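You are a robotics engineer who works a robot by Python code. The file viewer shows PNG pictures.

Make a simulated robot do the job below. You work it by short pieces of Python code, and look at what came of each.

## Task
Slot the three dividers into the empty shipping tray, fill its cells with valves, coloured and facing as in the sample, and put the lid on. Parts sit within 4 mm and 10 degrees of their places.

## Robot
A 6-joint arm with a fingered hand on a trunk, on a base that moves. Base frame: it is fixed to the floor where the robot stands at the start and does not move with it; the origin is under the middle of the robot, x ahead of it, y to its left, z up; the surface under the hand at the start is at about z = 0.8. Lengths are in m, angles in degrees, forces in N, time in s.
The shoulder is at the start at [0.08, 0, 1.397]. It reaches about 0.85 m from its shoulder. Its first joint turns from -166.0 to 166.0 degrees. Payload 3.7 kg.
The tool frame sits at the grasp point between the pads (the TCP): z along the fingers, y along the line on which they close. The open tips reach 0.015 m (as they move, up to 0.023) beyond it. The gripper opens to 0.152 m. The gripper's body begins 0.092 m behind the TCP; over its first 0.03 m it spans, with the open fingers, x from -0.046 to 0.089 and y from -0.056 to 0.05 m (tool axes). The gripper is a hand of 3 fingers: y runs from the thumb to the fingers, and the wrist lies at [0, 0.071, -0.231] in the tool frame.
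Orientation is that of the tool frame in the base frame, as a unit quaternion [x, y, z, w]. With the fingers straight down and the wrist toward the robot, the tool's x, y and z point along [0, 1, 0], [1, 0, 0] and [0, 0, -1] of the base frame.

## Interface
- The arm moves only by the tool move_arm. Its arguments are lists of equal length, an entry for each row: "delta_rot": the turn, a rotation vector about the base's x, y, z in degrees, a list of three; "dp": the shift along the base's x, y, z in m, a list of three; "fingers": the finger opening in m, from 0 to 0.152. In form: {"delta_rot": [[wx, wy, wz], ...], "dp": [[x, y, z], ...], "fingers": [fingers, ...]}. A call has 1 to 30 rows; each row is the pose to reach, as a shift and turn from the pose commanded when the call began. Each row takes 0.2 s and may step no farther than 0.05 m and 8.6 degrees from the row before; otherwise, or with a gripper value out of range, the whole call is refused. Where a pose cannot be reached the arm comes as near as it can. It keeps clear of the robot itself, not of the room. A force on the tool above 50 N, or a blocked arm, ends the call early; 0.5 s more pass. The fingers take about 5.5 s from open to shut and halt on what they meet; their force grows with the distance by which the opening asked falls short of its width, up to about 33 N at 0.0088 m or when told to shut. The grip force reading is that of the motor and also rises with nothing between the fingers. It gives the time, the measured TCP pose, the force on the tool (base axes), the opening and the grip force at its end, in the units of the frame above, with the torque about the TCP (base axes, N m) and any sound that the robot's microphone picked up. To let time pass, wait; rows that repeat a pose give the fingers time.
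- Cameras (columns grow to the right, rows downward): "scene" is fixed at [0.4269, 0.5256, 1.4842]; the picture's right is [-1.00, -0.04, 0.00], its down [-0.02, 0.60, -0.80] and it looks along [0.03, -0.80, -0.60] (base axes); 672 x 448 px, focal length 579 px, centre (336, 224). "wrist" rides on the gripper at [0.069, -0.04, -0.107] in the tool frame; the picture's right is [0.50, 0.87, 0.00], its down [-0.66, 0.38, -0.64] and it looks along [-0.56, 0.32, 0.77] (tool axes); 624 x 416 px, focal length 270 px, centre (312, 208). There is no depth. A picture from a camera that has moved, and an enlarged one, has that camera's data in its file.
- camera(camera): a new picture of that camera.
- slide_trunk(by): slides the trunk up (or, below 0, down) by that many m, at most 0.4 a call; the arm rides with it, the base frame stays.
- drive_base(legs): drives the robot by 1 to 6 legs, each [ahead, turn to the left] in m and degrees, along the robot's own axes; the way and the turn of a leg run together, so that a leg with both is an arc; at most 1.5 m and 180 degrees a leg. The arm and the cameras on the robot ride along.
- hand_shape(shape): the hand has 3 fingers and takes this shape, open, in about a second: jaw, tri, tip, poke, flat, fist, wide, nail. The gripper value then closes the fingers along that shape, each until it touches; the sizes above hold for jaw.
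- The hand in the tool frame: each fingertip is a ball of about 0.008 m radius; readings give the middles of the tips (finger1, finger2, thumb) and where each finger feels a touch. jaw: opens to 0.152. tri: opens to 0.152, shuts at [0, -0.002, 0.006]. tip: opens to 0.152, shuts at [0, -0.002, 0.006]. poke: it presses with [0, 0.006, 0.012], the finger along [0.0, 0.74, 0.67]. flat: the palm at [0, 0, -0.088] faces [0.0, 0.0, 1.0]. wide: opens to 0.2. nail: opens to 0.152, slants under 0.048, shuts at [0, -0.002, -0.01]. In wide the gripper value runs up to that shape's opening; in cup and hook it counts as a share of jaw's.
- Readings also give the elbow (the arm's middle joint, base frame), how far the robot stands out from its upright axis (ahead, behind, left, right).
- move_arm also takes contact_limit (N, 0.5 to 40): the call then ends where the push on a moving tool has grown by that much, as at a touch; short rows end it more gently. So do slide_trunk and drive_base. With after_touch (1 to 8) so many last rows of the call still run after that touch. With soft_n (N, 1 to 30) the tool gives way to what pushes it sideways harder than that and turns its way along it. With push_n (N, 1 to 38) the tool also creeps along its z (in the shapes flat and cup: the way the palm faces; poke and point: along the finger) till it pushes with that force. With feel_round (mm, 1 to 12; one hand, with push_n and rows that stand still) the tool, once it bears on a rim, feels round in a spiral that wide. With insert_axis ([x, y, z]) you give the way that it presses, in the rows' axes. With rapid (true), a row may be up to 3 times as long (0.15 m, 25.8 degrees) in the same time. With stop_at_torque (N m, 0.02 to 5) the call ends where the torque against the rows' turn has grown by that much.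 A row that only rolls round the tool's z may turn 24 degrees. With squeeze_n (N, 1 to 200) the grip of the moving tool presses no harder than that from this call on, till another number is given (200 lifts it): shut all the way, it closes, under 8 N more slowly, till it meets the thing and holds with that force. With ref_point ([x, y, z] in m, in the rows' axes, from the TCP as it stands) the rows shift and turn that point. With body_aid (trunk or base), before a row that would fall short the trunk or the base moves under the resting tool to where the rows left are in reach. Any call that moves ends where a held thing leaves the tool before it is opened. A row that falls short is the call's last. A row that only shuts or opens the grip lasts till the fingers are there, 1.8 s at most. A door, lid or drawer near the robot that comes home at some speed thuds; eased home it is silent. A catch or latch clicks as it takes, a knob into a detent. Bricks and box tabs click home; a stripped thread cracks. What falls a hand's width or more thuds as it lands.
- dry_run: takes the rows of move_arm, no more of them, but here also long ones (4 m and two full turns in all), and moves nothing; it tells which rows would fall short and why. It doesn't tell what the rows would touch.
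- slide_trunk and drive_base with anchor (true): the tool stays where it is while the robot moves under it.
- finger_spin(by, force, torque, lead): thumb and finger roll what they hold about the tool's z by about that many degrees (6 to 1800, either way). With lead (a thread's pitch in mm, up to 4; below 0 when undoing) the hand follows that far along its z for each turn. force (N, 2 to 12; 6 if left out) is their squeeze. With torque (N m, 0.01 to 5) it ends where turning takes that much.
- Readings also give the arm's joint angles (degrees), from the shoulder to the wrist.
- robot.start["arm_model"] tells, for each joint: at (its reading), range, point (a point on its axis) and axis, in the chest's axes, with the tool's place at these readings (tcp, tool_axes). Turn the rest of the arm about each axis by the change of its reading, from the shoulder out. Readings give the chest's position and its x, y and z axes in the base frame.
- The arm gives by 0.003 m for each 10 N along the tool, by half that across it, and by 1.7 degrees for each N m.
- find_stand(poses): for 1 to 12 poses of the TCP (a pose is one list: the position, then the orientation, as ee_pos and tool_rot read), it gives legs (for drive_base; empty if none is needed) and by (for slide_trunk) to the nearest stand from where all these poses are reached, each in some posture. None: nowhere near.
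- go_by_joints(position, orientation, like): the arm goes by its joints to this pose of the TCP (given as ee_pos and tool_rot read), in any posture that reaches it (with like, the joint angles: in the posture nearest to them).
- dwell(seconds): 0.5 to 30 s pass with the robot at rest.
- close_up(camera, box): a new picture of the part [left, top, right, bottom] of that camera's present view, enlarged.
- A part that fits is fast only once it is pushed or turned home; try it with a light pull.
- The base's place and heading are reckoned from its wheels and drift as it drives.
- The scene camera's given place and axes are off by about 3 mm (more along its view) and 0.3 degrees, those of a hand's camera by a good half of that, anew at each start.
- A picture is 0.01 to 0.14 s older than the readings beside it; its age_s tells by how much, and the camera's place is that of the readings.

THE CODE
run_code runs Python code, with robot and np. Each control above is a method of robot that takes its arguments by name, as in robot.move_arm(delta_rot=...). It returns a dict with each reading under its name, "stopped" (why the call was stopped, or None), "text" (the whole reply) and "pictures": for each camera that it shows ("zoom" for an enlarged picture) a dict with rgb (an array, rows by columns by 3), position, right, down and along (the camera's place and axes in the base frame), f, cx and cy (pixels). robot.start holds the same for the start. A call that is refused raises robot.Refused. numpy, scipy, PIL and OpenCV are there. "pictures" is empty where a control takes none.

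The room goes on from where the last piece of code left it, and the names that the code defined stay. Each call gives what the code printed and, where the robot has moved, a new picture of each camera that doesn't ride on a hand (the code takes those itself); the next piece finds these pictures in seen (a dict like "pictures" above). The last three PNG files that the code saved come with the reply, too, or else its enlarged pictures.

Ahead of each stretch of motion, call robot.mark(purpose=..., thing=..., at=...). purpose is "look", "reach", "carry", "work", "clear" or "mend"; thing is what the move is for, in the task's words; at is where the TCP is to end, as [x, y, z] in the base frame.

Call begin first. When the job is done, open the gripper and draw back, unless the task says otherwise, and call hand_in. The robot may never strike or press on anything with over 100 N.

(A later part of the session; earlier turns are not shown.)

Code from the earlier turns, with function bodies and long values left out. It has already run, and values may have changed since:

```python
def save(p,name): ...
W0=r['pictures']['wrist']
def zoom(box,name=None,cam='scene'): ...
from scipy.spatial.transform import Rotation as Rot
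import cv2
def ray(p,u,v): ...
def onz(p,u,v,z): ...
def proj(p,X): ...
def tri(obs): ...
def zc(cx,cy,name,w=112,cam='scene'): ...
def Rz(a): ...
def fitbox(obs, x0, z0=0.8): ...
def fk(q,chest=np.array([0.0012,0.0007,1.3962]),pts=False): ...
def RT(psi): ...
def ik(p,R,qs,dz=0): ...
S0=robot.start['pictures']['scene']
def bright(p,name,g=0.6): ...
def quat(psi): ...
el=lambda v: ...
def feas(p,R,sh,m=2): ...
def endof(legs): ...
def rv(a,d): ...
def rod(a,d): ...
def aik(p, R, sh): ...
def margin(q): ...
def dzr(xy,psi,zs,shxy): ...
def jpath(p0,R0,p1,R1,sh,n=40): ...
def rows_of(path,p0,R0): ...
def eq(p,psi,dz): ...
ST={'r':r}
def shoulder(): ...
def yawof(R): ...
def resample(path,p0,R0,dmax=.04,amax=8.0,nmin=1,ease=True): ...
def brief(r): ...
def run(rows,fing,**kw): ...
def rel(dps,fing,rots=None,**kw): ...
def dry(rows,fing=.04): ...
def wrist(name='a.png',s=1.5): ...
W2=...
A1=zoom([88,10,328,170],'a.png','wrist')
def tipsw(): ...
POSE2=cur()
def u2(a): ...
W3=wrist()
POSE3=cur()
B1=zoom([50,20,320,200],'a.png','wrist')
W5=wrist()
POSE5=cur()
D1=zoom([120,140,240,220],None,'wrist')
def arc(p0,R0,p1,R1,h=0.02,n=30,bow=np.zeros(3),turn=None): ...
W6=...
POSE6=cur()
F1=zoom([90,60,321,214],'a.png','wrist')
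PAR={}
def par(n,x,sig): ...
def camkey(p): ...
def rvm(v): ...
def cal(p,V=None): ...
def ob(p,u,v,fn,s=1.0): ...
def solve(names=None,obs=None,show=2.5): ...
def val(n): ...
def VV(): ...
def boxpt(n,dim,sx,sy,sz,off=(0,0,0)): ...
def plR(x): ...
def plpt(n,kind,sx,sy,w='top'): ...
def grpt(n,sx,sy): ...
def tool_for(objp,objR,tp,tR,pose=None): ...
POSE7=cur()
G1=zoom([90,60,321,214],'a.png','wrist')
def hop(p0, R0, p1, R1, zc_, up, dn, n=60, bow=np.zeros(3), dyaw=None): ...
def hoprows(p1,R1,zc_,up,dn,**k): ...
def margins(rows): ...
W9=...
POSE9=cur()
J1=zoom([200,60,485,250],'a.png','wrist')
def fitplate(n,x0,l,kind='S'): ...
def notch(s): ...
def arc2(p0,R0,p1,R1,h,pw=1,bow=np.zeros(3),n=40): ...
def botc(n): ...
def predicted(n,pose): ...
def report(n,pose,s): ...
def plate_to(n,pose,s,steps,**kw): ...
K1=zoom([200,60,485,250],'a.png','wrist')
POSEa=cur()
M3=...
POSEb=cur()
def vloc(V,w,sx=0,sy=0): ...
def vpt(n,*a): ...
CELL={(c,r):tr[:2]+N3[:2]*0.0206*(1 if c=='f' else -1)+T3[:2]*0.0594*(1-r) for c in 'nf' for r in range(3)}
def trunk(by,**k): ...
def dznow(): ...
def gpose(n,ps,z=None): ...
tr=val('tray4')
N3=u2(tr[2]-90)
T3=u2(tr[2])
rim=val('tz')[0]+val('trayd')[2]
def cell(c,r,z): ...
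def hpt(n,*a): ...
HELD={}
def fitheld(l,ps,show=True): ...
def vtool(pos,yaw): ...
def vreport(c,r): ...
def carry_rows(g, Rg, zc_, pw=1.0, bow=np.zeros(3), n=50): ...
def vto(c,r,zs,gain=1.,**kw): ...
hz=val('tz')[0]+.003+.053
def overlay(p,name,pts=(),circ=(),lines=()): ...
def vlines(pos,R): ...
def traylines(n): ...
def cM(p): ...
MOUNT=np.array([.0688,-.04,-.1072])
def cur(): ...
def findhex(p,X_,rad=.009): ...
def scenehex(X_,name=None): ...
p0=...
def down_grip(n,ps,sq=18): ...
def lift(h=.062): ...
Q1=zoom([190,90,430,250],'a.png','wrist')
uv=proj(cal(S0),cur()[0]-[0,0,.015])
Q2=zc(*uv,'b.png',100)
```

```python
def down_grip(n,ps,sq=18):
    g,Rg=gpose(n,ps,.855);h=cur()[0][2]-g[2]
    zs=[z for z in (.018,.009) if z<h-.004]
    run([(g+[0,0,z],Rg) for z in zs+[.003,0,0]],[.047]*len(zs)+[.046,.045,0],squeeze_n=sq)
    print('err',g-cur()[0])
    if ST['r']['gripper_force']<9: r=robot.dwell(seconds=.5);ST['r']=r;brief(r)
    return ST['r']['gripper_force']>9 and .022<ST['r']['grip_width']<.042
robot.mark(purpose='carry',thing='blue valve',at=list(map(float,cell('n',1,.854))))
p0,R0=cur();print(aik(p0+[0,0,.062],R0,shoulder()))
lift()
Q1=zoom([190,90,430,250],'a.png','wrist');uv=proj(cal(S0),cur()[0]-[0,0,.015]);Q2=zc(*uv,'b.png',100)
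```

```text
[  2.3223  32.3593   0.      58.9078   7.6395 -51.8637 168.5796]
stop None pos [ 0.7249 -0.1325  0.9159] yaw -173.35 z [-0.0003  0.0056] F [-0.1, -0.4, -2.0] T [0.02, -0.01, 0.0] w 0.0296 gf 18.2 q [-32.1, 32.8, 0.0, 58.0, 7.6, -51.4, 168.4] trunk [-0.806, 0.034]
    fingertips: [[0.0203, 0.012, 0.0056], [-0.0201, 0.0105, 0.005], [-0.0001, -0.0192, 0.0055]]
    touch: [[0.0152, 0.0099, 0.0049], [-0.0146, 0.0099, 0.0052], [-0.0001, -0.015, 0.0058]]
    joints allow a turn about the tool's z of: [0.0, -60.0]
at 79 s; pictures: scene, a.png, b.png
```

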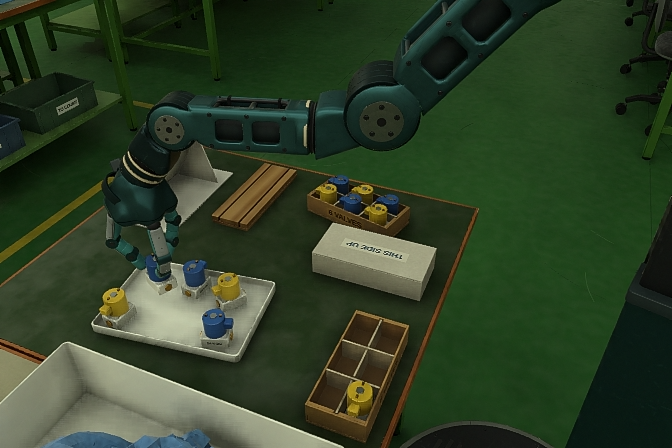

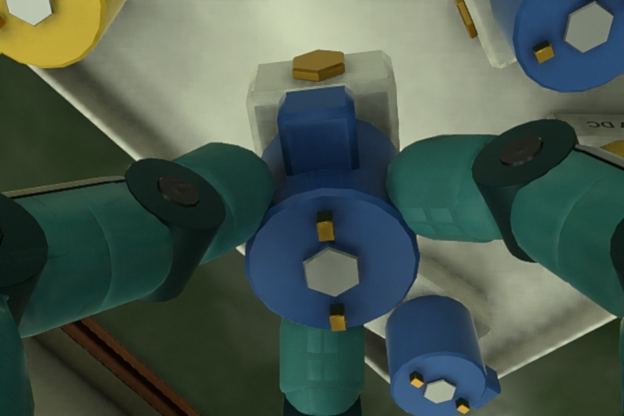

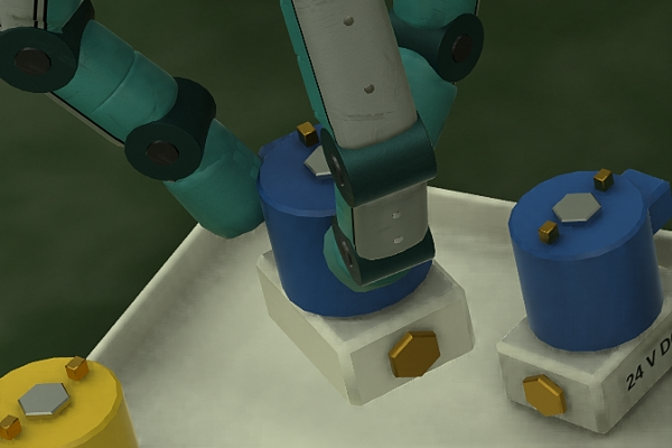

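```python
def fitheld(l,ps):
    R0=cur()[1];p0=l[0][0]['position']-R0@MOUNT;n='held';par(n,np.r_[p0+R0[:,2]*.0497,yawof(R0)-ps+90,0,0],[.003,.003,.001,5,.8,.8])
    obs=[(o[0],np.array(o[1:3],float),hpt(n,*o[3:]),1.2 if o[3] in('hex','pin') else 2.5) for o in l]
    for o in obs: camkey(o[0])
    solve([n],obs);x=val(n);HELD['p']=R0.T@(x[:3]-p0);HELD['R']=R0.T@plR(x);print('valve',x,'in tool',HELD['p']);del PAR[n]
def cell(c,r,z): return np.r_[tr[:2],z]+N3*0.0206*(1 if c=='f' else -1)+T3*(0.0593*(1-r)-0.001)
def vreport(c,r):
    p0,R0=cur();d=p0+R0@HELD['p']-cell(c,r,val('tz')[0]+.003)
    X_=p0+R0@(HELD['p']+HELD['R']@[0,0,.053]);h=scenehex(X_)
    f=lambda d: np.round(np.array([d@N3,d@T3,d[2]])*1e3,1)
    print('valve n,t,z mm arm',f(d),'scene',None if h is None else f(d+h-X_),Rot.from_matrix(R0@HELD['R']).as_euler('ZYX',degrees=True).round(1))
    HELD['off']=np.zeros(3) if h is None else .7*(h-X_)
    return d+HELD['off']
def vto(c,r,zs,gain=1.,**kw):
    p0,R0=cur();rows=[]
    for z in zs:
        g,Rg=vtool(cell(c,r,val('tz')[0]+.003+z/1e3)-HELD['off'],tr[2]);g[:2]=p0[:2]+(g[:2]-p0[:2])*gain;rows.append((g,Rg))
    run(rows,0.,**kw);return vreport(c,r)
def look_tray():
    global Q1,Q2
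    Q1=zoom([100,0,520,280],None,'wrist');Q2=zc(357,368,None,200);p0,R0=cur()
    overlay(Q1,'a.png',lines=traylines(TRN));overlay(Q2,'b.png',lines=traylines(TRN))
TRN='tray4'
fitheld([(Q1,331,273,'hex'),(Q1,325,231,'pin',1),(Q1,338,323,'pin',-1),(Q1,247,97,'bt',1,1),(Q1,396,83,'bt',1,-1),(Q1,255,64,'bb',1,1),(Q1,389,48,'bb',1,-1)],321)
g,Rg=vtool(cell('n',1,rim+.007),tr[2]);print(g,Rg[:,2])
rows=carry_rows(g,Rg,.923,1.);print(margins(rows))
if dry(rows,0.):
    run(rows,0.);d=vreport('n',1);look_tray()
```

```text
rms 0.39 []
valve [   0.7233   -0.1343    0.8664 -406.6126   -0.2858   -0.5159] in tool [0.0017 0.0021 0.0493]
[ 0.3887 -0.0064  0.8945] [-0.0151 -0.0043 -0.9999]
[8, 16, 24, 31, 37, 36, 31, 26, 22, 17, 13, 9, 6, 4, 2, 2]
16 every row is in reach
stop None pos [ 0.3884 -0.0077  0.8942] yaw -57.23 z [-0.0134 -0.004 ] F [-0.2, -0.9, -1.1] T [0.0, -0.01, 0.01] w 0.0289 gf 17.6 q [-46.8, -6.9, 0.0, 109.3, 40.9, -113.1, 82.9] trunk [-0.806, 0.034]
    fingertips: [[0.0203, 0.012, 0.0056], [-0.0201, 0.0105, 0.005], [-0.0001, -0.0192, 0.0055]]
    touch: [[0.0144, 0.0105, 0.0048], [-0.0148, 0.0085, 0.005], [0.0002, -0.0153, 0.0061]]
    joints allow a turn about the tool's z of: [90.0, 0.0]
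valve n,t,z mm arm [ 0.3 -1.3 41. ] scene [ 0.7 -2.  41. ] [69.5 -0.1 -0.1]
at 83 s; pictures: scene, a.png, b.png
```

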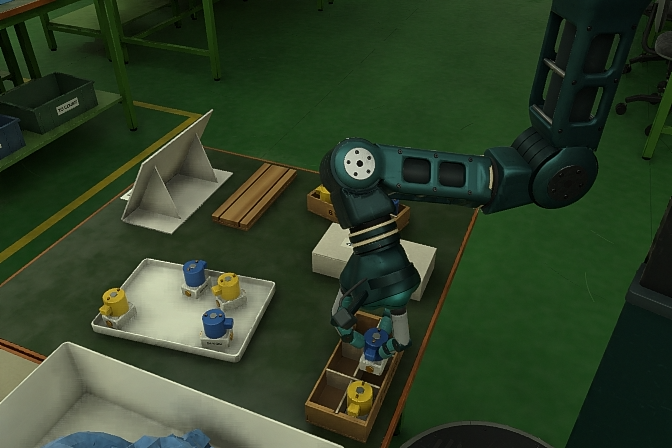

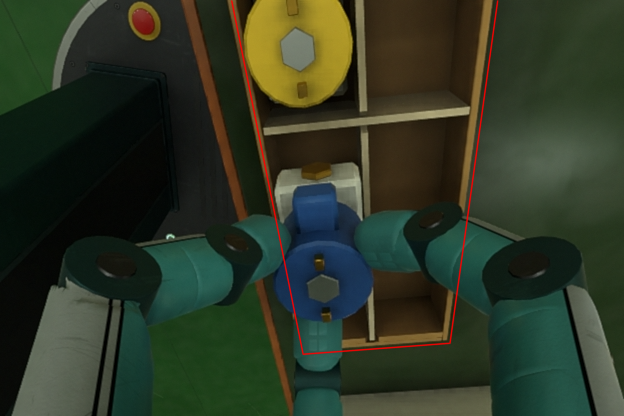

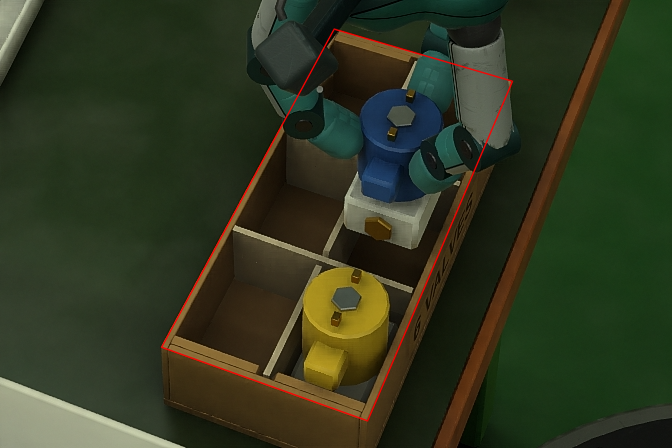

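```python
def set_down(c,r):
    d=vto(c,r,[38,32,24,16,9],1.,contact_limit=4)
    if ST['r']['stopped'] is None: d=vto(c,r,[5,2,0,-2.5],.7,contact_limit=3)
    return d
d=set_down('n',1);look_tray()
```

```text
stop None pos [ 0.3888 -0.0054  0.8626] yaw -56.90 z [-0.0121 -0.0015] F [0.0, 0.3, -0.7] T [-0.01, -0.04, 0.0] w 0.0289 gf 18.3 q [-47.4, -6.7, 0.0, 102.3, 39.3, -107.7, 78.4] trunk [-0.806, 0.034]
    fingertips: [[0.0203, 0.012, 0.0056], [-0.0201, 0.0105, 0.005], [-0.0001, -0.0192, 0.0055]]
    touch: [[0.0143, 0.0104, 0.0052], [-0.015, 0.0088, 0.0054], [-0.0002, -0.0156, 0.0057]]
    joints allow a turn about the tool's z of: [90.0, -10.0]
valve n,t,z mm arm [-0.2  1.1  9.4] scene [-0.2  1.2  9.4] [69.8 -0.2 -0.1]
stop stopped in row 4: the force on the tool changed by as much as was asked; the commanded pose now lies on the row's line, as far along as the tool got pos [ 0.3891 -0.0058  0.8537] yaw -57.37 z [-0.014 -0.002] F [0.4, 0.2, -0.5] T [-0.01, 0.0, 0.02] w 0.0291 gf 18.7 q [-47.2, -6.8, 0.0, 100.5, 39.1, -106.1, 77.5] trunk [-0.806, 0.034]
    fingertips: [[0.0203, 0.012, 0.0056], [-0.0201, 0.0105, 0.005], [-0.0001, -0.0192, 0.0055]]
    touch: [[0.015, 0.0099, 0.005], [-0.0152, 0.0086, 0.0047], [-0.0001, -0.0154, 0.0058]]
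    joints allow a turn about the tool's z of: [90.0, -10.0]
    stopped in row 4: the force on the tool changed by as much as was asked; the commanded pose now lies on the row's line, as far along as the tool got
valve n,t,z mm arm [0.2 0.8 0.5] scene [0.3 0.1 0.5] [69.4 -0.1 -0. ]
at 86 s; pictures: scene, a.png, b.png
```

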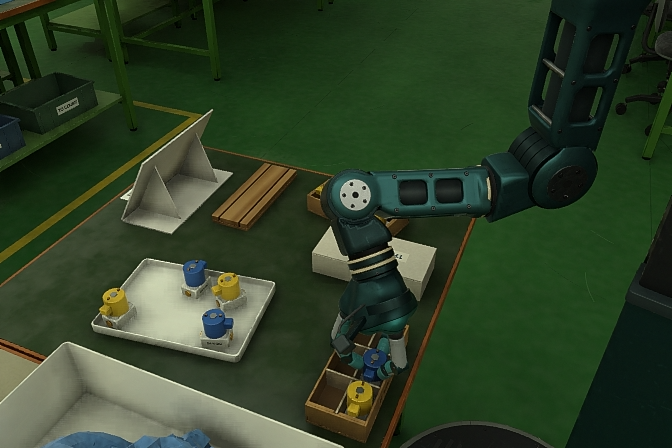

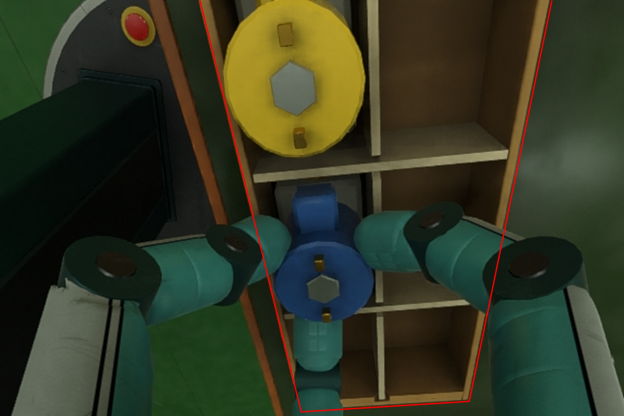

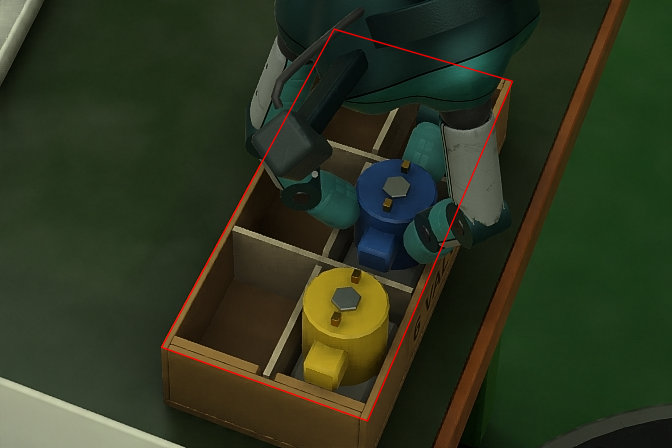

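```python
def release_and_go(thing,n,ps,nthing,op=.049,pw=1.,z=.88,zc_=.895):
    p0,R0=cur();robot.mark(purpose='clear',thing=thing,at=list(map(float,p0+[0,0,.024])))
    rel([[0,0,0]],op)
    g,Rg=gpose(n,ps,z);rows=hoprows(g,Rg,zc_,.024,0);print(margins(rows))
    if ST['r']['grip_width']>op-.004 and dry(rows):
        robot.mark(purpose='reach',thing=nthing,at=list(map(float,gpose(n,ps)[0])))
        run(rows,[op]*len(rows));return True
def look_pick(n):
    global Q1,Q2
    Q1=zoom([130,10,490,250],'a.png','wrist');Q2=zc(357,368,None,200);overlay(Q2,'b.png',lines=traylines(TRN))
    X_=vpt(n,'hex')(VV());h=findhex(Q1,X_);print('wrist offset',None if h is None else onz(cal(Q1),*h,X_[2])-X_)
    for k in CELL:
        h=scenehex(cell(*k,hz))
        if h is not None: d=h-cell(*k,hz);print(k,round(d@N3*1e3,1),round(d@T3*1e3,1))
if release_and_go('blue valve','B3',197,'blue valve'): look_pick('B3')
```

```text
stop None pos [ 0.389  -0.0057  0.8536] yaw -57.37 z [-0.014 -0.002] F [0.0, 0.7, -0.8] T [0.0, 0.01, 0.01] w 0.0502 gf 0.0 q [-47.3, -6.7, 0.0, 100.5, 39.0, -106.1, 77.5] trunk [-0.806, 0.034]
    mean force: [-0.21, -0.29, -0.14]
    fingertips: [[0.0281, 0.0159, 0.0058], [-0.0289, 0.0172, 0.0059], [0.0005, -0.0324, 0.0054]]
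    joints allow a turn about the tool's z of: [90.0, -10.0]
[8, 5, 3, 2, 2, 3, 6, 9, 15, 19]
10 every row is in reach
stop None pos [ 0.6337 -0.0786  0.8798] yaw -73.20 z [-0.0056 -0.0029] F [-0.3, -0.1, 0.4] T [-0.02, 0.02, 0.02] w 0.0498 gf 0.0 q [-31.6, 35.0, 0.0, 46.1, 37.3, -95.7, 69.4] trunk [-0.806, 0.034]
    fingertips: [[0.0281, 0.0159, 0.0058], [-0.0271, 0.0158, 0.0065], [-0.0001, -0.0333, 0.0068]]
    joints allow a turn about the tool's z of: [90.0, -30.0]
wrist offset [0.0006 0.0007 0.    ]
('n', 0) -0.2 0.7
('n', 1) 0.1 -0.6
at 90 s; pictures: scene, a.png, b.png
```

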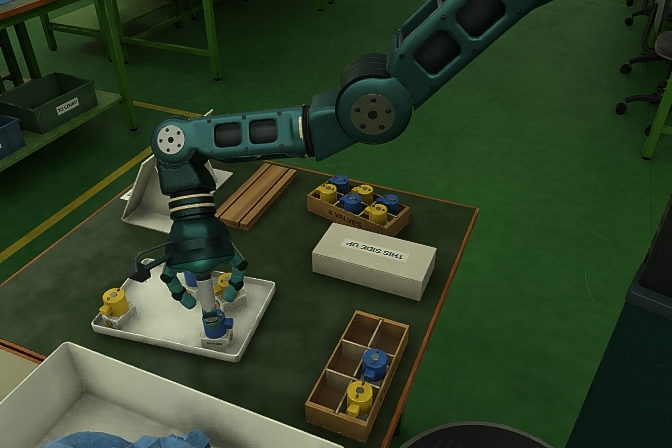

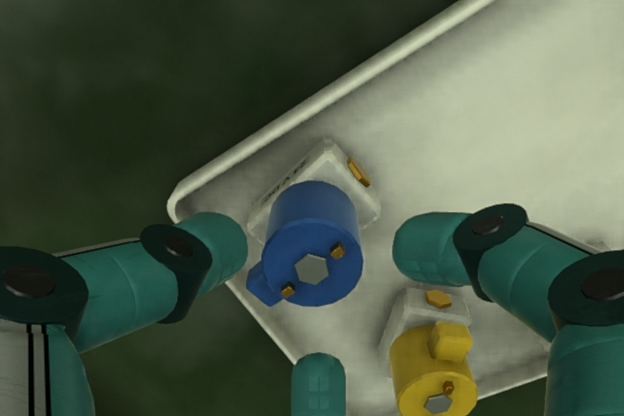

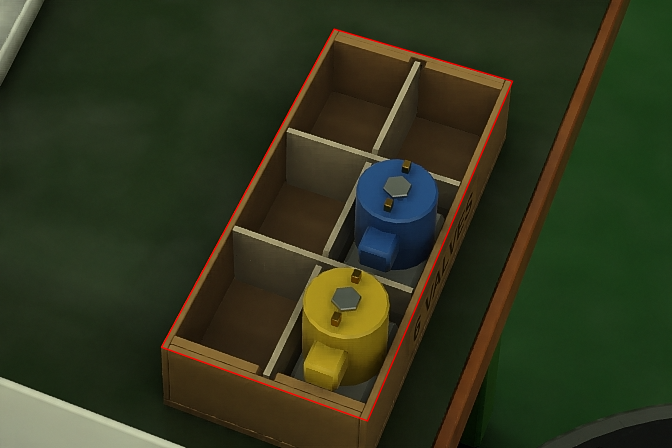

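```python
if down_grip('B3',197):
    robot.mark(purpose='carry',thing='blue valve',at=list(map(float,cell('f',0,.854))))
    lift(.055)
Q1=zoom([190,90,430,250],'a.png','wrist');uv=proj(cal(S0),cur()[0]-[0,0,.015]);Q2=zc(*uv,'b.png',100)
```

```text
stop None pos [ 0.63   -0.0765  0.8557] yaw -73.21 z [ 0.0045 -0.0034] F [-0.2, 0.5, 0.2] T [0.02, -0.04, 0.01] w 0.0296 gf 12.2 q [-31.9, 35.9, 0.0, 38.7, 37.2, -89.9, 65.3] trunk [-0.806, 0.034]
    fingertips: [[0.0192, 0.0103, 0.0057], [-0.0201, 0.011, 0.0057], [-0.0002, -0.0218, 0.0063]]
    touch: [[0.015, 0.0085, 0.0053], [-0.0154, 0.0094, 0.0061], [-0.0007, -0.0161, 0.0059]]
    joints allow a turn about the tool's z of: [90.0, -10.0]
err [ 0.0018 -0.0009 -0.0007]
stop None pos [ 0.63   -0.0764  0.9107] yaw -73.21 z [ 0.0045 -0.0034] F [-0.9, 0.0, -1.5] T [-0.01, 0.04, 0.01] w 0.0295 gf 17.5 q [-31.9, 31.7, 0.0, 58.8, 38.3, -102.6, 75.1] trunk [-0.806, 0.034]
    fingertips: [[0.0192, 0.0103, 0.0057], [-0.0206, 0.0111, 0.0048], [0.0006, -0.0209, 0.0051]]
    touch: [[0.0149, 0.0085, 0.0069], [-0.0153, 0.0085, 0.005], [-0.0012, -0.0162, 0.0067]]
    joints allow a turn about the tool's z of: [90.0, -250.0]
at 94 s; pictures: scene, a.png, b.png
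```

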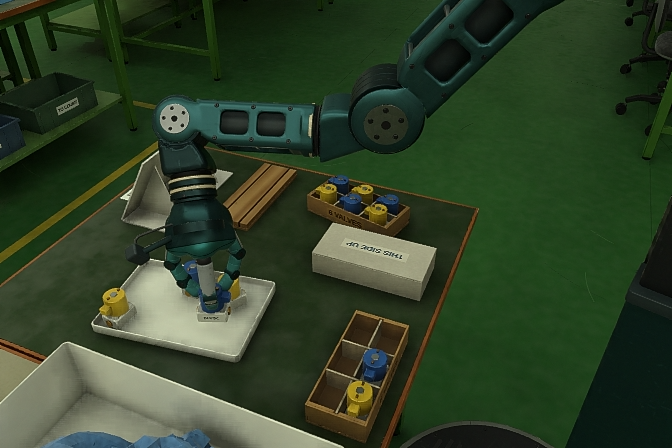

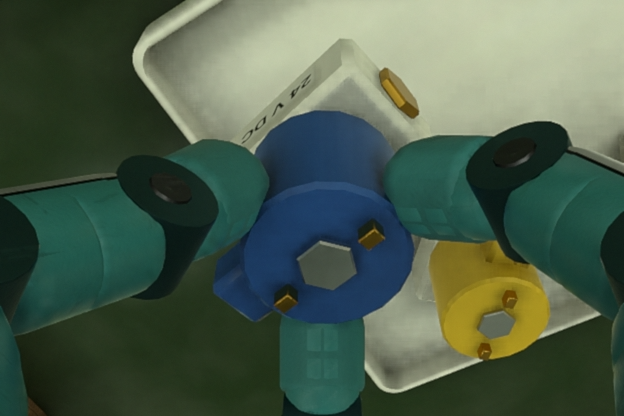

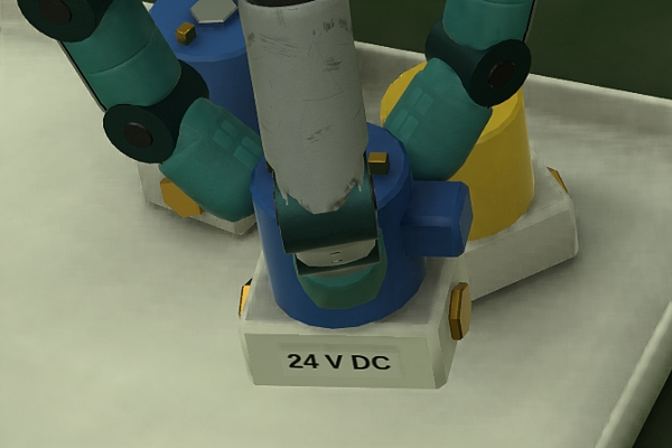

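```python
fitheld([(Q1,327,265,'hex'),(Q1,286,301,'pin',1),(Q1,372,236,'pin',-1),(Q1,345,37,'bb',-1,-1),(Q1,351,63,'bt',-1,-1)],197)
def turn_rows(g,Rg,turn,zc_,tilt,n,pw=1.6,bow=np.zeros(3)):
    p0,R0=cur();y0=yawof(R0);dy=turn+((yawof(Rg)-y0-turn+180)%360-180);sh=shoulder()
    w0=Rot.from_matrix(R0@RT(y0).T).as_rotvec();w1=Rot.from_matrix(Rg@RT(y0+dy).T).as_rotvec();rows=[]
    for s in np.linspace(0,1,n+1)[1:]:
        a=s**pw;a=a*a*(3-2*a);X_=p0+(g-p0)*a+bow*np.sin(np.pi*a);X_[2]=zc_+(p0[2]-zc_)*(1-s)**3+(g[2]-zc_)*a**8
        az=np.degrees(np.arctan2(*(X_-sh)[1::-1]));yy=y0+dy*s;rl=(yy-az+180)%360-180
        t=tilt*np.exp(-(rl/55)**2)*min(1,s*4)*min(1,(1-s)*4)
        rows.append((X_,rvm(-t*u2(az+90))@Rot.from_rotvec(w0*(1-s)+w1*s).as_matrix()@RT(yy)))
    print('max step',max(np.degrees(Rot.from_matrix(b[1]@a[1].T).magnitude()) for a,b in zip([(p0,R0)]+rows,rows)))
    return rows
g,Rg=vtool(cell('f',0,rim+.008)+N3*.001,tr[2]);print(g,Rg[:,2])
for tl in (6,10,14):
    rows=turn_rows(g,Rg,250,.908,tl,30,2.2);print(tl,margins(rows))
print([ (round(np.linalg.norm((X_-cell('n',0,0))[:2]),3),round(yawof(Q)),round(X_[2],3)) for X_,Q in rows[-8:]])
```

```text
rms 0.5 []
valve [   0.63     -0.0759    0.8599 -180.0066   -0.772     0.4336] in tool [0.0002 0.0002 0.0505]
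[0.4511 0.0346 0.8967] [-0.0023 -0.0183 -0.9998]
max step 8.39974756562986
6 [9, 6, 4, 2, 0, -2, -3, -4, -5, -5, -5, -5, -5, -4, -3, -1, 0, 2, 4, 7, 9, 12, 15, 18, 21, 24, 28, 32, 37, 35]
max step 8.549533441161177
10 [9, 6, 4, 2, -1, -2, -4, -5, -5, -6, -6, -5, -5, -4, -3, -1, 0, 2, 4, 7, 9, 12, 15, 18, 21, 24, 28, 32, 37, 35]
max step 8.772836931551662
14 [9, 6, 4, 1, -1, -2, -4, -4, -5, -5, -5, -5, -4, -3, -2, -1, 1, 3, 5, 7, 9, 12, 15, 18, 21, 24, 28, 32, 37, 35]
[(np.float64(0.129), 118, np.float64(0.908)), (np.float64(0.112), 126, np.float64(0.908)), (np.float64(0.095), 135, np.float64(0.907)), (np.float64(0.079), 143, np.float64(0.906)), (np.float64(0.065), 151, np.float64(0.904)), (np.float64(0.053), 160, np.float64(0.901)), (np.float64(0.045), 168, np.float64(0.898)), (np.float64(0.042), 176, np.float64(0.897))]
at 94 s; pictures: none, as the robot has not moved
```

```python
def turn_rows(g,Rg,turn,zc_,tilt,n,pw=1.6,out=0.):
    p0,R0=cur();y0=yawof(R0);dy=turn+((yawof(Rg)-y0-turn+180)%360-180);sh=shoulder()
    w0=Rot.from_matrix(R0@RT(y0).T).as_rotvec();w1=Rot.from_matrix(Rg@RT(y0+dy).T).as_rotvec();rows=[]
    for s in np.linspace(0,1,n+1)[1:]:
        a=s**pw;a=a*a*(3-2*a);X_=p0+(g-p0)*a;X_[2]=zc_+(p0[2]-zc_)*(1-s)**3+(g[2]-zc_)*a**8
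        az=np.degrees(np.arctan2(*(X_-sh)[1::-1]));yy=y0+dy*s;rl=(yy-az+180)%360-180
        b=np.exp(-(rl/65)**2)*min(1,s*5)*min(1,(1-s)*5)
        rows.append((X_+u2(az)*out*b,rvm(-tilt*b*u2(az+90))@Rot.from_rotvec(w0*(1-s)+w1*s).as_matrix()@RT(yy)))
    print('max step',max(np.degrees(Rot.from_matrix(b[1]@a[1].T).magnitude()) for a,b in zip([(p0,R0)]+rows,rows)))
    return rows
for tl,o in ((0,.008),(3,.015),(4,.02),(6,.025)):
    rows=turn_rows(g,Rg,250,.903,tl,30,2.8,o);print(tl,o,margins(rows))
```

```text
max step 8.321069184263454
0 0.008 [9, 7, 5, 4, 5, -5, -99, -99, -99, -99, -99, -99, -2, 4, 3, 3, 4, 6, 8, 10, 13, 16, 18, 21, 24, 26, 29, 33, 37, 35]
max step 8.341684271926274
3 0.015 [9, 7, 5, 4, 4, 4, -2, -10, -99, -99, -9, -1, 4, 3, 3, 4, 5, 6, 9, 11, 13, 16, 19, 21, 24, 27, 29, 33, 37, 35]
max step 8.360119341244173
4 0.02 [9, 7, 5, 5, 5, 3, -3, -99, -99, -99, -12, -2, 5, 4, 4, 4, 5, 7, 9, 11, 13, 16, 19, 21, 24, 27, 30, 33, 37, 35]
max step 8.414124406987451
6 0.025 [9, 7, 6, 5, 5, 6, 3, 0, -3, -2, 0, 4, 5, 4, 4, 5, 6, 7, 9, 11, 14, 16, 19, 21, 24, 27, 30, 33, 37, 35]
at 94 s; pictures: none, as the robot has not moved
```

```python
rows=turn_rows(g,Rg,250,.903,6,30,2.8,.022);print(margins(rows))
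if dry(rows,0.):
    run(rows,0.);d=vreport('f',0);look_tray();Q3=zoom([190,90,430,250],'c.png','wrist')
```

```text
max step 8.414124406987451
[9, 7, 5, 4, 4, 4, 5, 4, 2, 2, 4, 4, 4, 3, 4, 4, 5, 7, 9, 11, 14, 16, 19, 21, 24, 27, 30, 33, 37, 35]
30 would fall short: row 22 (row 22: joint 5 at its end (1 is at the shoulder); short by 0.016 m and 322.0 degrees; another posture of the arm reaches the last pose; with body_aid the robot looks for a place from which the rows are in reach)
at 94 s; pictures: scene
```

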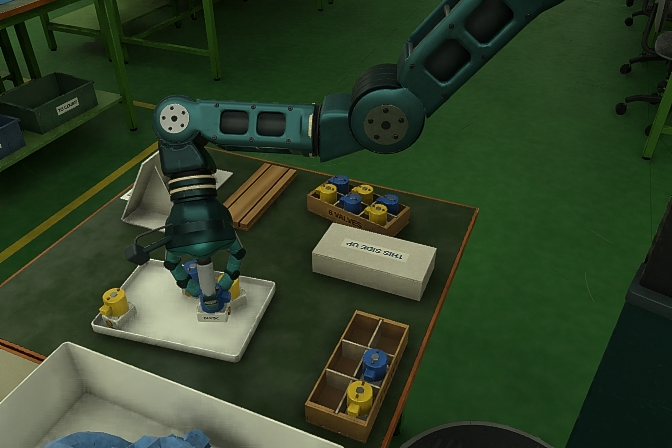

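```python
def rows_of(path,p0,R0):
    dr=[];prev=np.zeros(3)
    for p,R in path:
        w=Rot.from_matrix(R@R0.T).as_rotvec(degrees=True);n=np.linalg.norm(w)
        if n>1e-6:
            w2=w*(1-360/n)
            if np.linalg.norm(w2-prev)<np.linalg.norm(w-prev): w=w2
        prev=w;dr.append([float(x) for x in w])
    return dr,[[float(x) for x in p-p0] for p,R in path]
if dry(rows,0.):
    run(rows,0.);d=vreport('f',0);look_tray();Q3=zoom([190,90,430,250],'c.png','wrist')
```

```text
30 every row is in reach
stop None pos [0.4496 0.0357 0.8969] yaw 176.60 z [ 0.0078 -0.0229] F [0.0, 0.1, -0.8] T [0.02, 0.0, 0.01] w 0.0296 gf 17.5 q [-74.3, -6.3, 0.0, 109.2, -28.5, -73.8, -136.2] trunk [-0.806, 0.034]
    fingertips: [[0.0192, 0.0103, 0.0057], [-0.0206, 0.0111, 0.0048], [0.0006, -0.0209, 0.0051]]
    touch: [[0.0153, 0.0087, 0.0058], [-0.0152, 0.0084, 0.0049], [-0.0006, -0.0166, 0.0054]]
    joints allow a turn about the tool's z of: [70.0, -20.0]
valve n,t,z mm arm [-0.2  0.5 42.5] scene [ 0.3  1.2 42.5] [69.8  0.  -0.6]
at 100 s; pictures: scene, a.png, b.png, c.png
```

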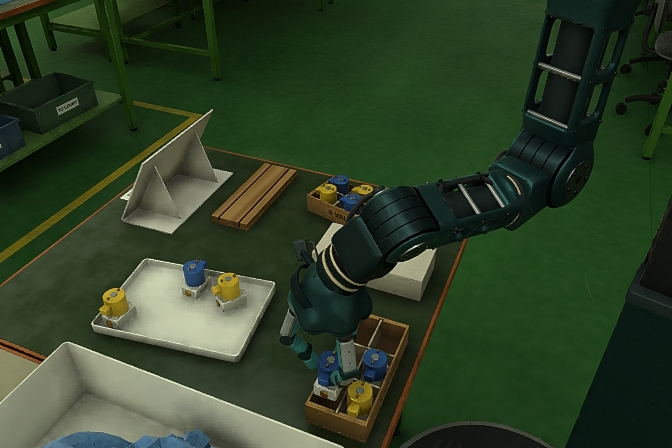

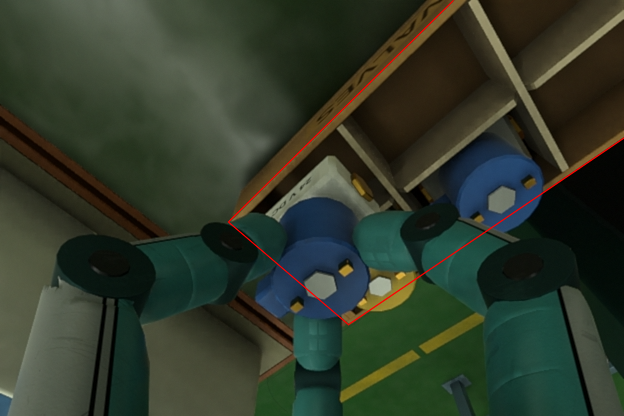

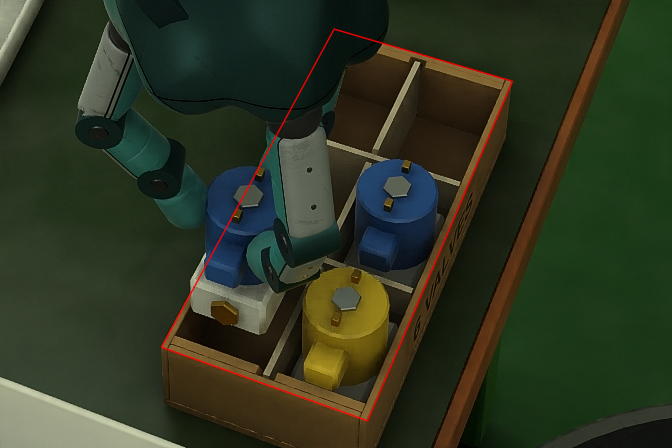

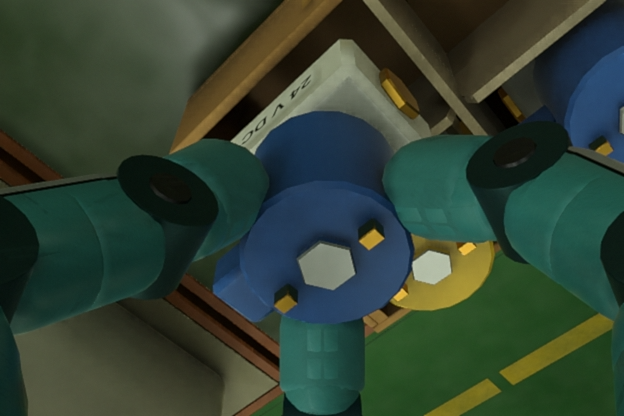

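```python
d=set_down('f',0);look_tray()
```

```text
stop None pos [0.4518 0.0351 0.8617] yaw 175.87 z [-0.0019 -0.0127] F [-0.4, -0.1, -0.2] T [0.01, -0.02, 0.0] w 0.0296 gf 17.5 q [-73.5, -6.3, 0.0, 102.0, -28.9, -67.5, -132.7] trunk [-0.806, 0.034]
    fingertips: [[0.0192, 0.0103, 0.0057], [-0.0206, 0.0111, 0.0048], [0.0006, -0.0209, 0.0051]]
    touch: [[0.0155, 0.0089, 0.0059], [-0.0153, 0.0082, 0.0051], [-0.0014, -0.0155, 0.0059]]
    joints allow a turn about the tool's z of: [80.0, -20.0]
valve n,t,z mm arm [1.4 1.  7.3] scene [1.2 0.4 7.3] [69.1 -0.3  0.1]
stop stopped in row 4: the force on the tool changed by as much as was asked; the commanded pose now lies on the row's line, as far along as the tool got pos [0.4504 0.0341 0.8547] yaw 176.35 z [-0.0119 -0.0166] F [-0.6, 0.1, 0.8] T [-0.02, -0.01, -0.01] w 0.0295 gf 18.6 q [-73.4, -6.1, 0.0, 100.3, -28.6, -66.3, -132.8] trunk [-0.806, 0.034]
    fingertips: [[0.0192, 0.0103, 0.0057], [-0.0206, 0.0111, 0.0048], [0.0005, -0.0213, 0.0045]]
    touch: [[0.0144, 0.0089, 0.0057], [-0.0151, 0.0096, 0.0051], [0.0, -0.0155, 0.0052]]
    joints allow a turn about the tool's z of: [80.0, -20.0]
    stopped in row 4: the force on the tool changed by as much as was asked; the commanded pose now lies on the row's line, as far along as the tool got
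valve n,t,z mm arm [-0.  -0.8  0.3] scene [-0.3  0.3  0.3] [69.6  0.1  0.5]
at 104 s; pictures: scene, a.png, b.png
```

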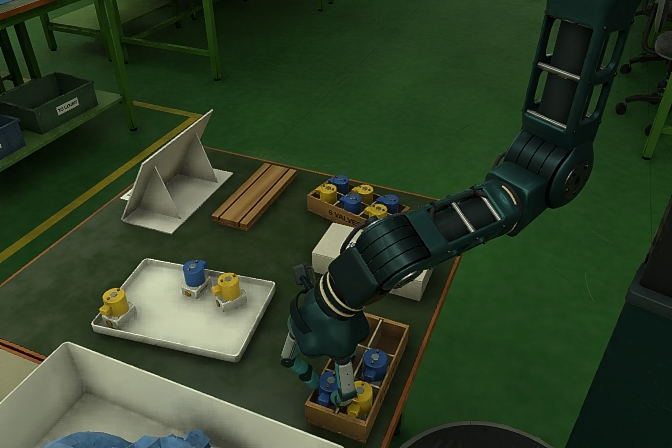

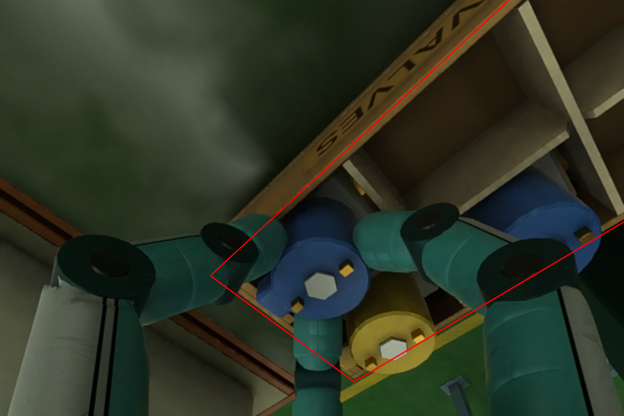

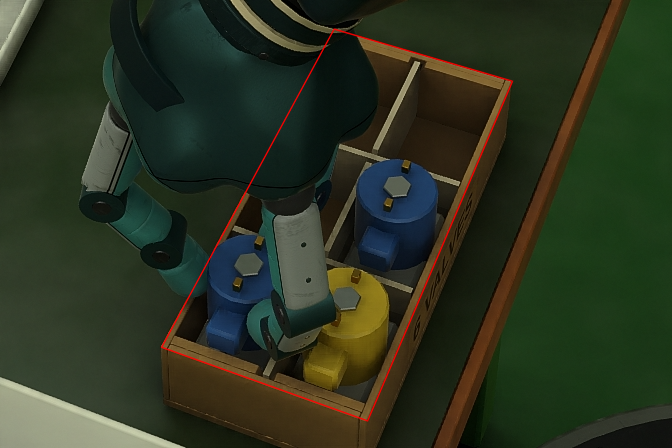

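```python
if release_and_go('blue valve','Y2',197,'yellow valve',op=.047): look_pick('Y2')
```

```text
stop None pos [0.4503 0.0342 0.8545] yaw 176.35 z [-0.0118 -0.0138] F [-0.5, 0.1, 0.1] T [-0.03, 0.02, 0.01] w 0.047 gf 0.0 q [-73.3, -6.1, 0.0, 100.2, -28.5, -66.2, -132.8] trunk [-0.806, 0.034]
    mean force: [-0.34, -0.11, 0.46]
    fingertips: [[0.0273, 0.0166, 0.006], [-0.0269, 0.0155, 0.0059], [-0.0002, -0.0304, 0.0057]]
    joints allow a turn about the tool's z of: [80.0, -20.0]
[38, 37, 35, 33, 31, 30, 30, 31, 34, 36]
10 every row is in reach
stop None pos [ 0.6255 -0.1601  0.8798] yaw 142.87 z [-0.0018 -0.0054] F [0.0, 0.0, 0.8] T [0.06, 0.0, 0.02] w 0.0472 gf 0.0 q [-35.2, 16.0, 0.0, 77.9, -26.6, -63.1, -136.6] trunk [-0.806, 0.034]
    fingertips: [[0.0273, 0.0166, 0.006], [-0.0269, 0.0155, 0.0059], [-0.0002, -0.0304, 0.0057]]
    joints allow a turn about the tool's z of: [110.0, -20.0]
wrist offset [-0.0006 -0.0001  0.    ]
('n', 0) -0.1 0.7
('n', 1) 0.1 -0.5
('f', 0) -0.1 0.3
at 107 s; pictures: scene, a.png, b.png
```

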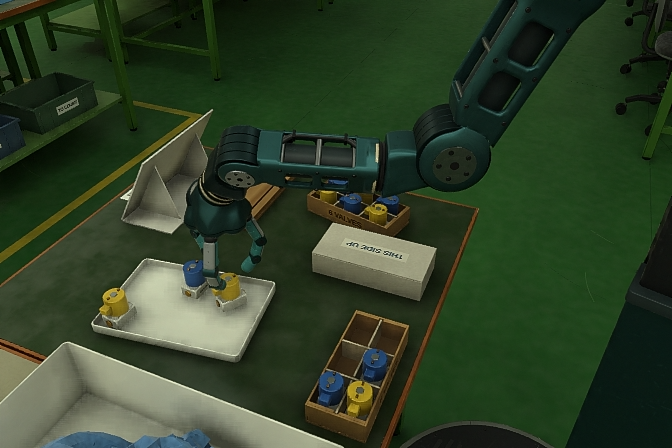

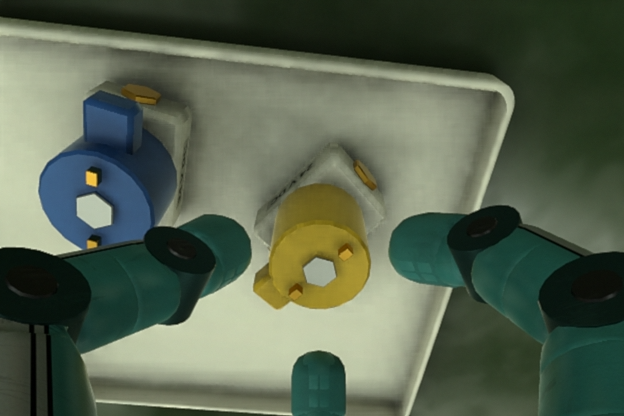

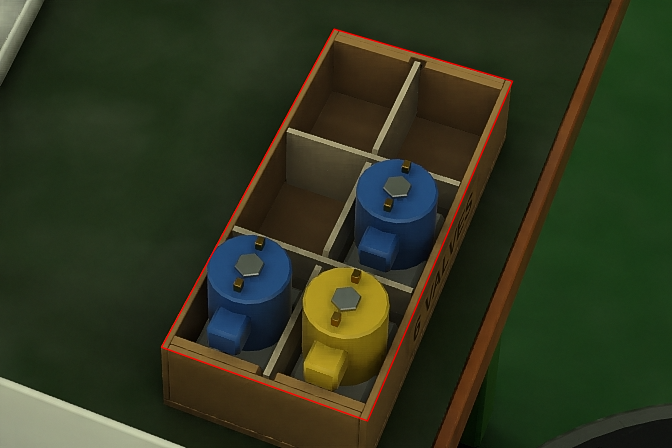

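```python
zp=val('vz')[0]+.055
a=onz(cal(Q1),93,178,zp);b=onz(cal(Q1),94,209,zp-.002);print('B1',b,np.degrees(np.arctan2(*(a-b)[1::-1])))
if down_grip('Y2',197):
    robot.mark(purpose='carry',thing='yellow valve',at=list(map(float,cell('f',1,.854))))
    lift(.042)
Q1=zoom([190,90,430,250],'a.png','wrist');Q2=zc(195,275,'b.png',100)
```

```text
B1 [ 0.6882 -0.1901  0.8581] -116.35178990995371
stop None pos [ 0.6246 -0.1601  0.8534] yaw 142.82 z [-0.0036 -0.0062] F [0.5, -0.7, 0.3] T [0.0, 0.01, 0.04] w 0.0296 gf 17.8 q [-35.2, 16.4, 0.0, 71.7, -28.1, -58.0, -133.6] trunk [-0.806, 0.034]
    fingertips: [[0.0188, 0.0097, 0.0055], [-0.0194, 0.011, 0.0056], [-0.0002, -0.0228, 0.0056]]
    touch: [[0.0136, 0.0081, 0.0059], [-0.015, 0.008, 0.0056], [-0.0015, -0.0163, 0.0064]]
    joints allow a turn about the tool's z of: [90.0, -20.0]
err [ 0.0009 -0.0005  0.0016]
stop None pos [ 0.6249 -0.1605  0.8969] yaw 142.82 z [-0.0036 -0.0062] F [-0.5, -0.2, -1.5] T [0.0, 0.01, 0.0] w 0.0295 gf 18.0 q [-35.1, 15.8, 0.0, 82.0, -25.8, -66.5, -138.6] trunk [-0.806, 0.034]
    fingertips: [[0.0177, 0.0111, 0.0061], [-0.0194, 0.012, 0.0059], [-0.0002, -0.0228, 0.0056]]
    touch: [[0.0138, 0.0079, 0.0063], [-0.0149, 0.0078, 0.0063], [-0.001, -0.017, 0.0061]]
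    joints allow a turn about the tool's z of: [320.0, -20.0]
at 111 s; pictures: scene, a.png, b.png
```

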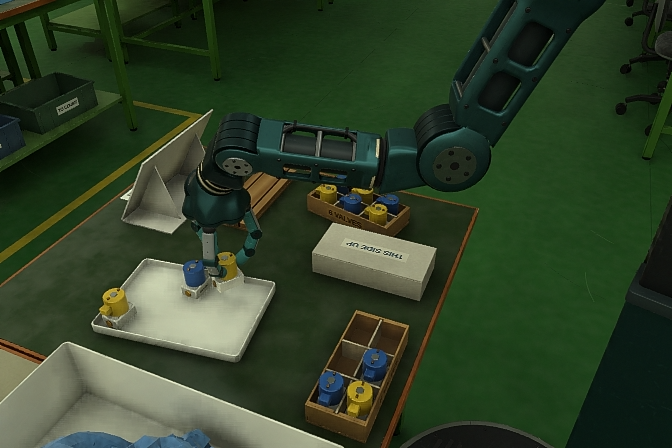

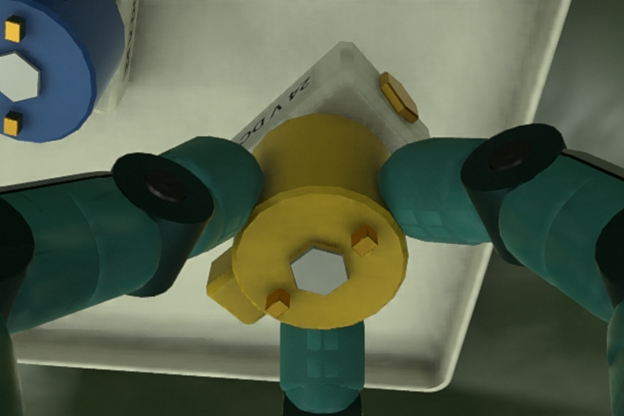

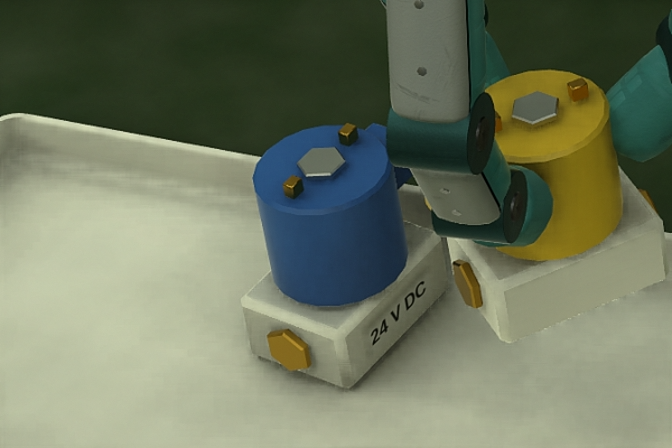

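```python
obsB1=[(Q2,np.array(uv,float),vpt('B1',*a),1.) for uv,a in (((321,161),('hex',)),((348,129),('pin',1)),((292,181),('pin',-1)),((346,390),('bb',-1,-1)),((240,300),('bt',-1,1)))]
solve(['B1'],obsB1);print(val('B1'))
fitheld([(Q1,319,270,'hex'),(Q1,278,305,'pin',1),(Q1,365,242,'pin',-1),(Q1,345,39,'bb',-1,-1),(Q1,350,66,'bt',-1,-1)],197)
g,Rg=vtool(cell('f',1,rim+.008)+N3*.001,tr[2]);print(g,Rg[:,2])
rows=carry_rows(g,Rg,.908,1.);print(margins(rows))
if dry(rows,0.):
    run(rows,0.);d=vreport('f',1)
    if np.linalg.norm(d[:2])<.004: d=set_down('f',1)
    look_tray()
```

```text
rms 0.71 []
[   0.6897   -0.1899 -115.1351]
rms 0.53 []
valve [ 0.6244 -0.1604  0.8479 34.937   0.0281  0.3425] in tool [-0.0005 -0.0002  0.0497]
[ 0.4296 -0.0222  0.8959] [ 0.0064 -0.0088 -0.9999]
[31, 28, 25, 24, 23, 23, 25, 27]
8 every row is in reach
stop None pos [ 0.4305 -0.0224  0.8976] yaw 177.25 z [ 0.0056 -0.003 ] F [-0.4, 0.7, -1.7] T [0.01, -0.03, 0.03] w 0.0295 gf 18.3 q [-64.3, -15.2, 0.0, 117.2, -22.2, -68.1, -145.5] trunk [-0.806, 0.034]
    fingertips: [[0.0177, 0.0111, 0.0061], [-0.0194, 0.012, 0.0059], [-0.0002, -0.0228, 0.0056]]
    touch: [[0.0139, 0.0082, 0.0064], [-0.0153, 0.0087, 0.0058], [-0.0017, -0.0172, 0.0064]]
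    joints allow a turn about the tool's z of: [70.0, -10.0]
valve n,t,z mm arm [ 1.8  0.4 44. ] scene [ 2.6 -0.1 44. ] [69.4 -0.3  0.2]
stop None pos [ 0.4273 -0.023   0.8618] yaw 177.57 z [ 0.004 -0.01 ] F [0.1, -0.6, -0.2] T [0.0, -0.03, -0.01] w 0.0295 gf 17.6 q [-64.7, -15.5, 0.0, 109.8, -24.0, -61.2, -142.2] trunk [-0.806, 0.034]
    fingertips: [[0.0177, 0.0111, 0.0061], [-0.0194, 0.012, 0.0059], [-0.0002, -0.0228, 0.0056]]
    touch: [[0.0139, 0.008, 0.0062], [-0.0151, 0.0082, 0.0061], [-0.0007, -0.0169, 0.0055]]
    joints allow a turn about the tool's z of: [80.0, -20.0]
valve n,t,z mm arm [-1.  -1.7  8.1] scene [ 0.7 -1.2  8.1] [69.7  0.1  0.1]
stop stopped in row 4: the force on the tool changed by as much as was asked; the commanded pose now lies on the row's line, as far along as the tool got pos [ 0.428  -0.0223  0.8519] yaw 177.57 z [ 0.004 -0.01 ] F [0.3, 0.2, 0.4] T [0.03, -0.02, 0.0] w 0.0303 gf 17.8 q [-65.0, -15.3, 0.0, 107.8, -24.5, -59.6, -141.0] trunk [-0.806, 0.034]
    fingertips: [[0.0177, 0.0111, 0.0061], [-0.0194, 0.012, 0.0059], [-0.0005, -0.0223, 0.0053]]
    touch: [[0.0136, 0.0081, 0.0058], [-0.0154, 0.0076, 0.0057], [-0.0011, -0.0168, 0.0044]]
    joints allow a turn about the tool's z of: [90.0, -20.0]
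    stopped in row 4: the force on the tool changed by as much as was asked; the commanded pose now lies on the row's line, as far along as the tool got
valve n,t,z mm arm [-0.6 -0.8 -1.7] scene [ 0.4 -1.9 -1.7] [69.7  0.1  0.1]
at 117 s; pictures: scene, a.png, b.png
```

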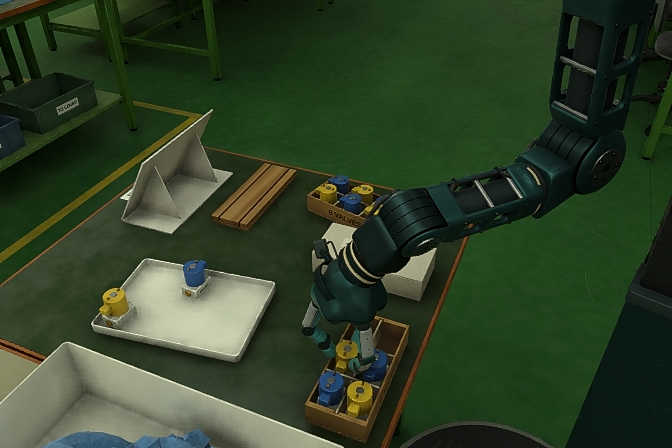

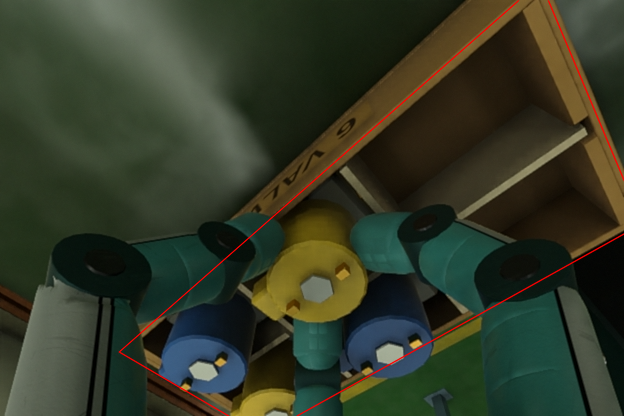

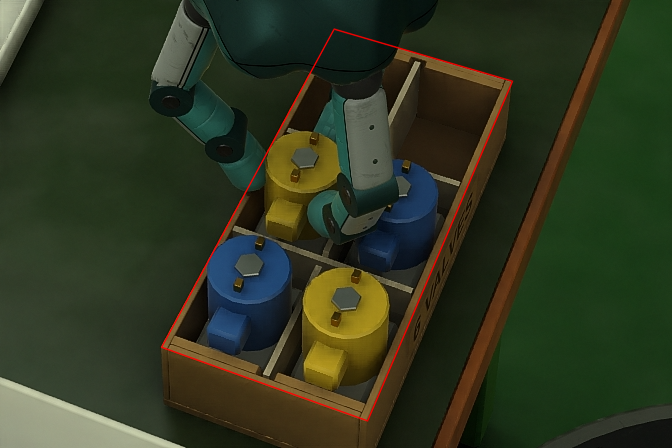

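```python
print(aik(*gpose('Y3',195,.855),shoulder()-[0,0,.113]),aik(*gpose('Y3',195,.88),shoulder()-[0,0,.113]))
if release_and_go('yellow valve','Y3',195,'yellow valve',op=.047,z=.993,zc_=.9):
    trunk(-.113);look_pick('Y3')
```

```text
[  -1.538    53.6832    0.       27.944    -9.839   -42.5039 -164.7485] [  -1.538    51.1719    0.       38.841    -8.57    -50.7826 -166.5914]
stop None pos [ 0.4285 -0.0222  0.8523] yaw 177.57 z [ 0.0083 -0.0087] F [0.2, -0.7, 1.6] T [0.06, 0.01, -0.01] w 0.0488 gf 0.0 q [-64.9, -15.3, 0.0, 107.9, -24.5, -59.6, -141.1] trunk [-0.806, 0.034]
    mean force: [0.18, -0.2, 1.12]
    fingertips: [[0.0275, 0.0157, 0.0056], [-0.0284, 0.0166, 0.0056], [0.0, -0.0308, 0.0056]]
    touch: [-, [-0.0309, 0.0154, 0.0123], -]
    joints allow a turn about the tool's z of: [90.0, -20.0]
[30, 29, 25, 19, 14, 11, 8, 7, 5, 5, 4, 5, 5]
13 every row is in reach
stop None pos [ 0.7977 -0.1158  0.9928] yaw 171.08 z [0.0015 0.0013] F [0.6, 0.4, 0.0] T [0.0, -0.01, -0.05] w 0.0471 gf 0.0 q [-36.2, 51.3, 0.0, 38.4, -8.7, -50.6, -166.1] trunk [-0.806, 0.034]
    fingertips: [[0.0276, 0.0162, 0.0056], [-0.0277, 0.0161, 0.0068], [0.0, -0.0308, 0.0056]]
    joints allow a turn about the tool's z of: [20.0, 0.0]
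stop None pos [ 0.7976 -0.1153  0.8802] yaw 171.08 z [0.0015 0.0013] F [0.2, -0.5, 1.2] T [-0.01, 0.03, -0.02] w 0.0471 gf 0.1 q [-36.2, 51.2, 0.0, 38.6, -8.7, -50.6, -166.1] trunk [-0.693, 0.147]
    fingertips: [[0.0276, 0.0162, 0.0056], [-0.0277, 0.0161, 0.0068], [0.0, -0.0308, 0.0056]]
wrist offset [-0.0009  0.0011  0.    ]
('n', 0) -0.2 0.7
('n', 1) -0.5 0.3
('f', 0) -0.1 0.3
('f', 1) 0.1 -0.4
at 123 s; pictures: scene, a.png, b.png
```

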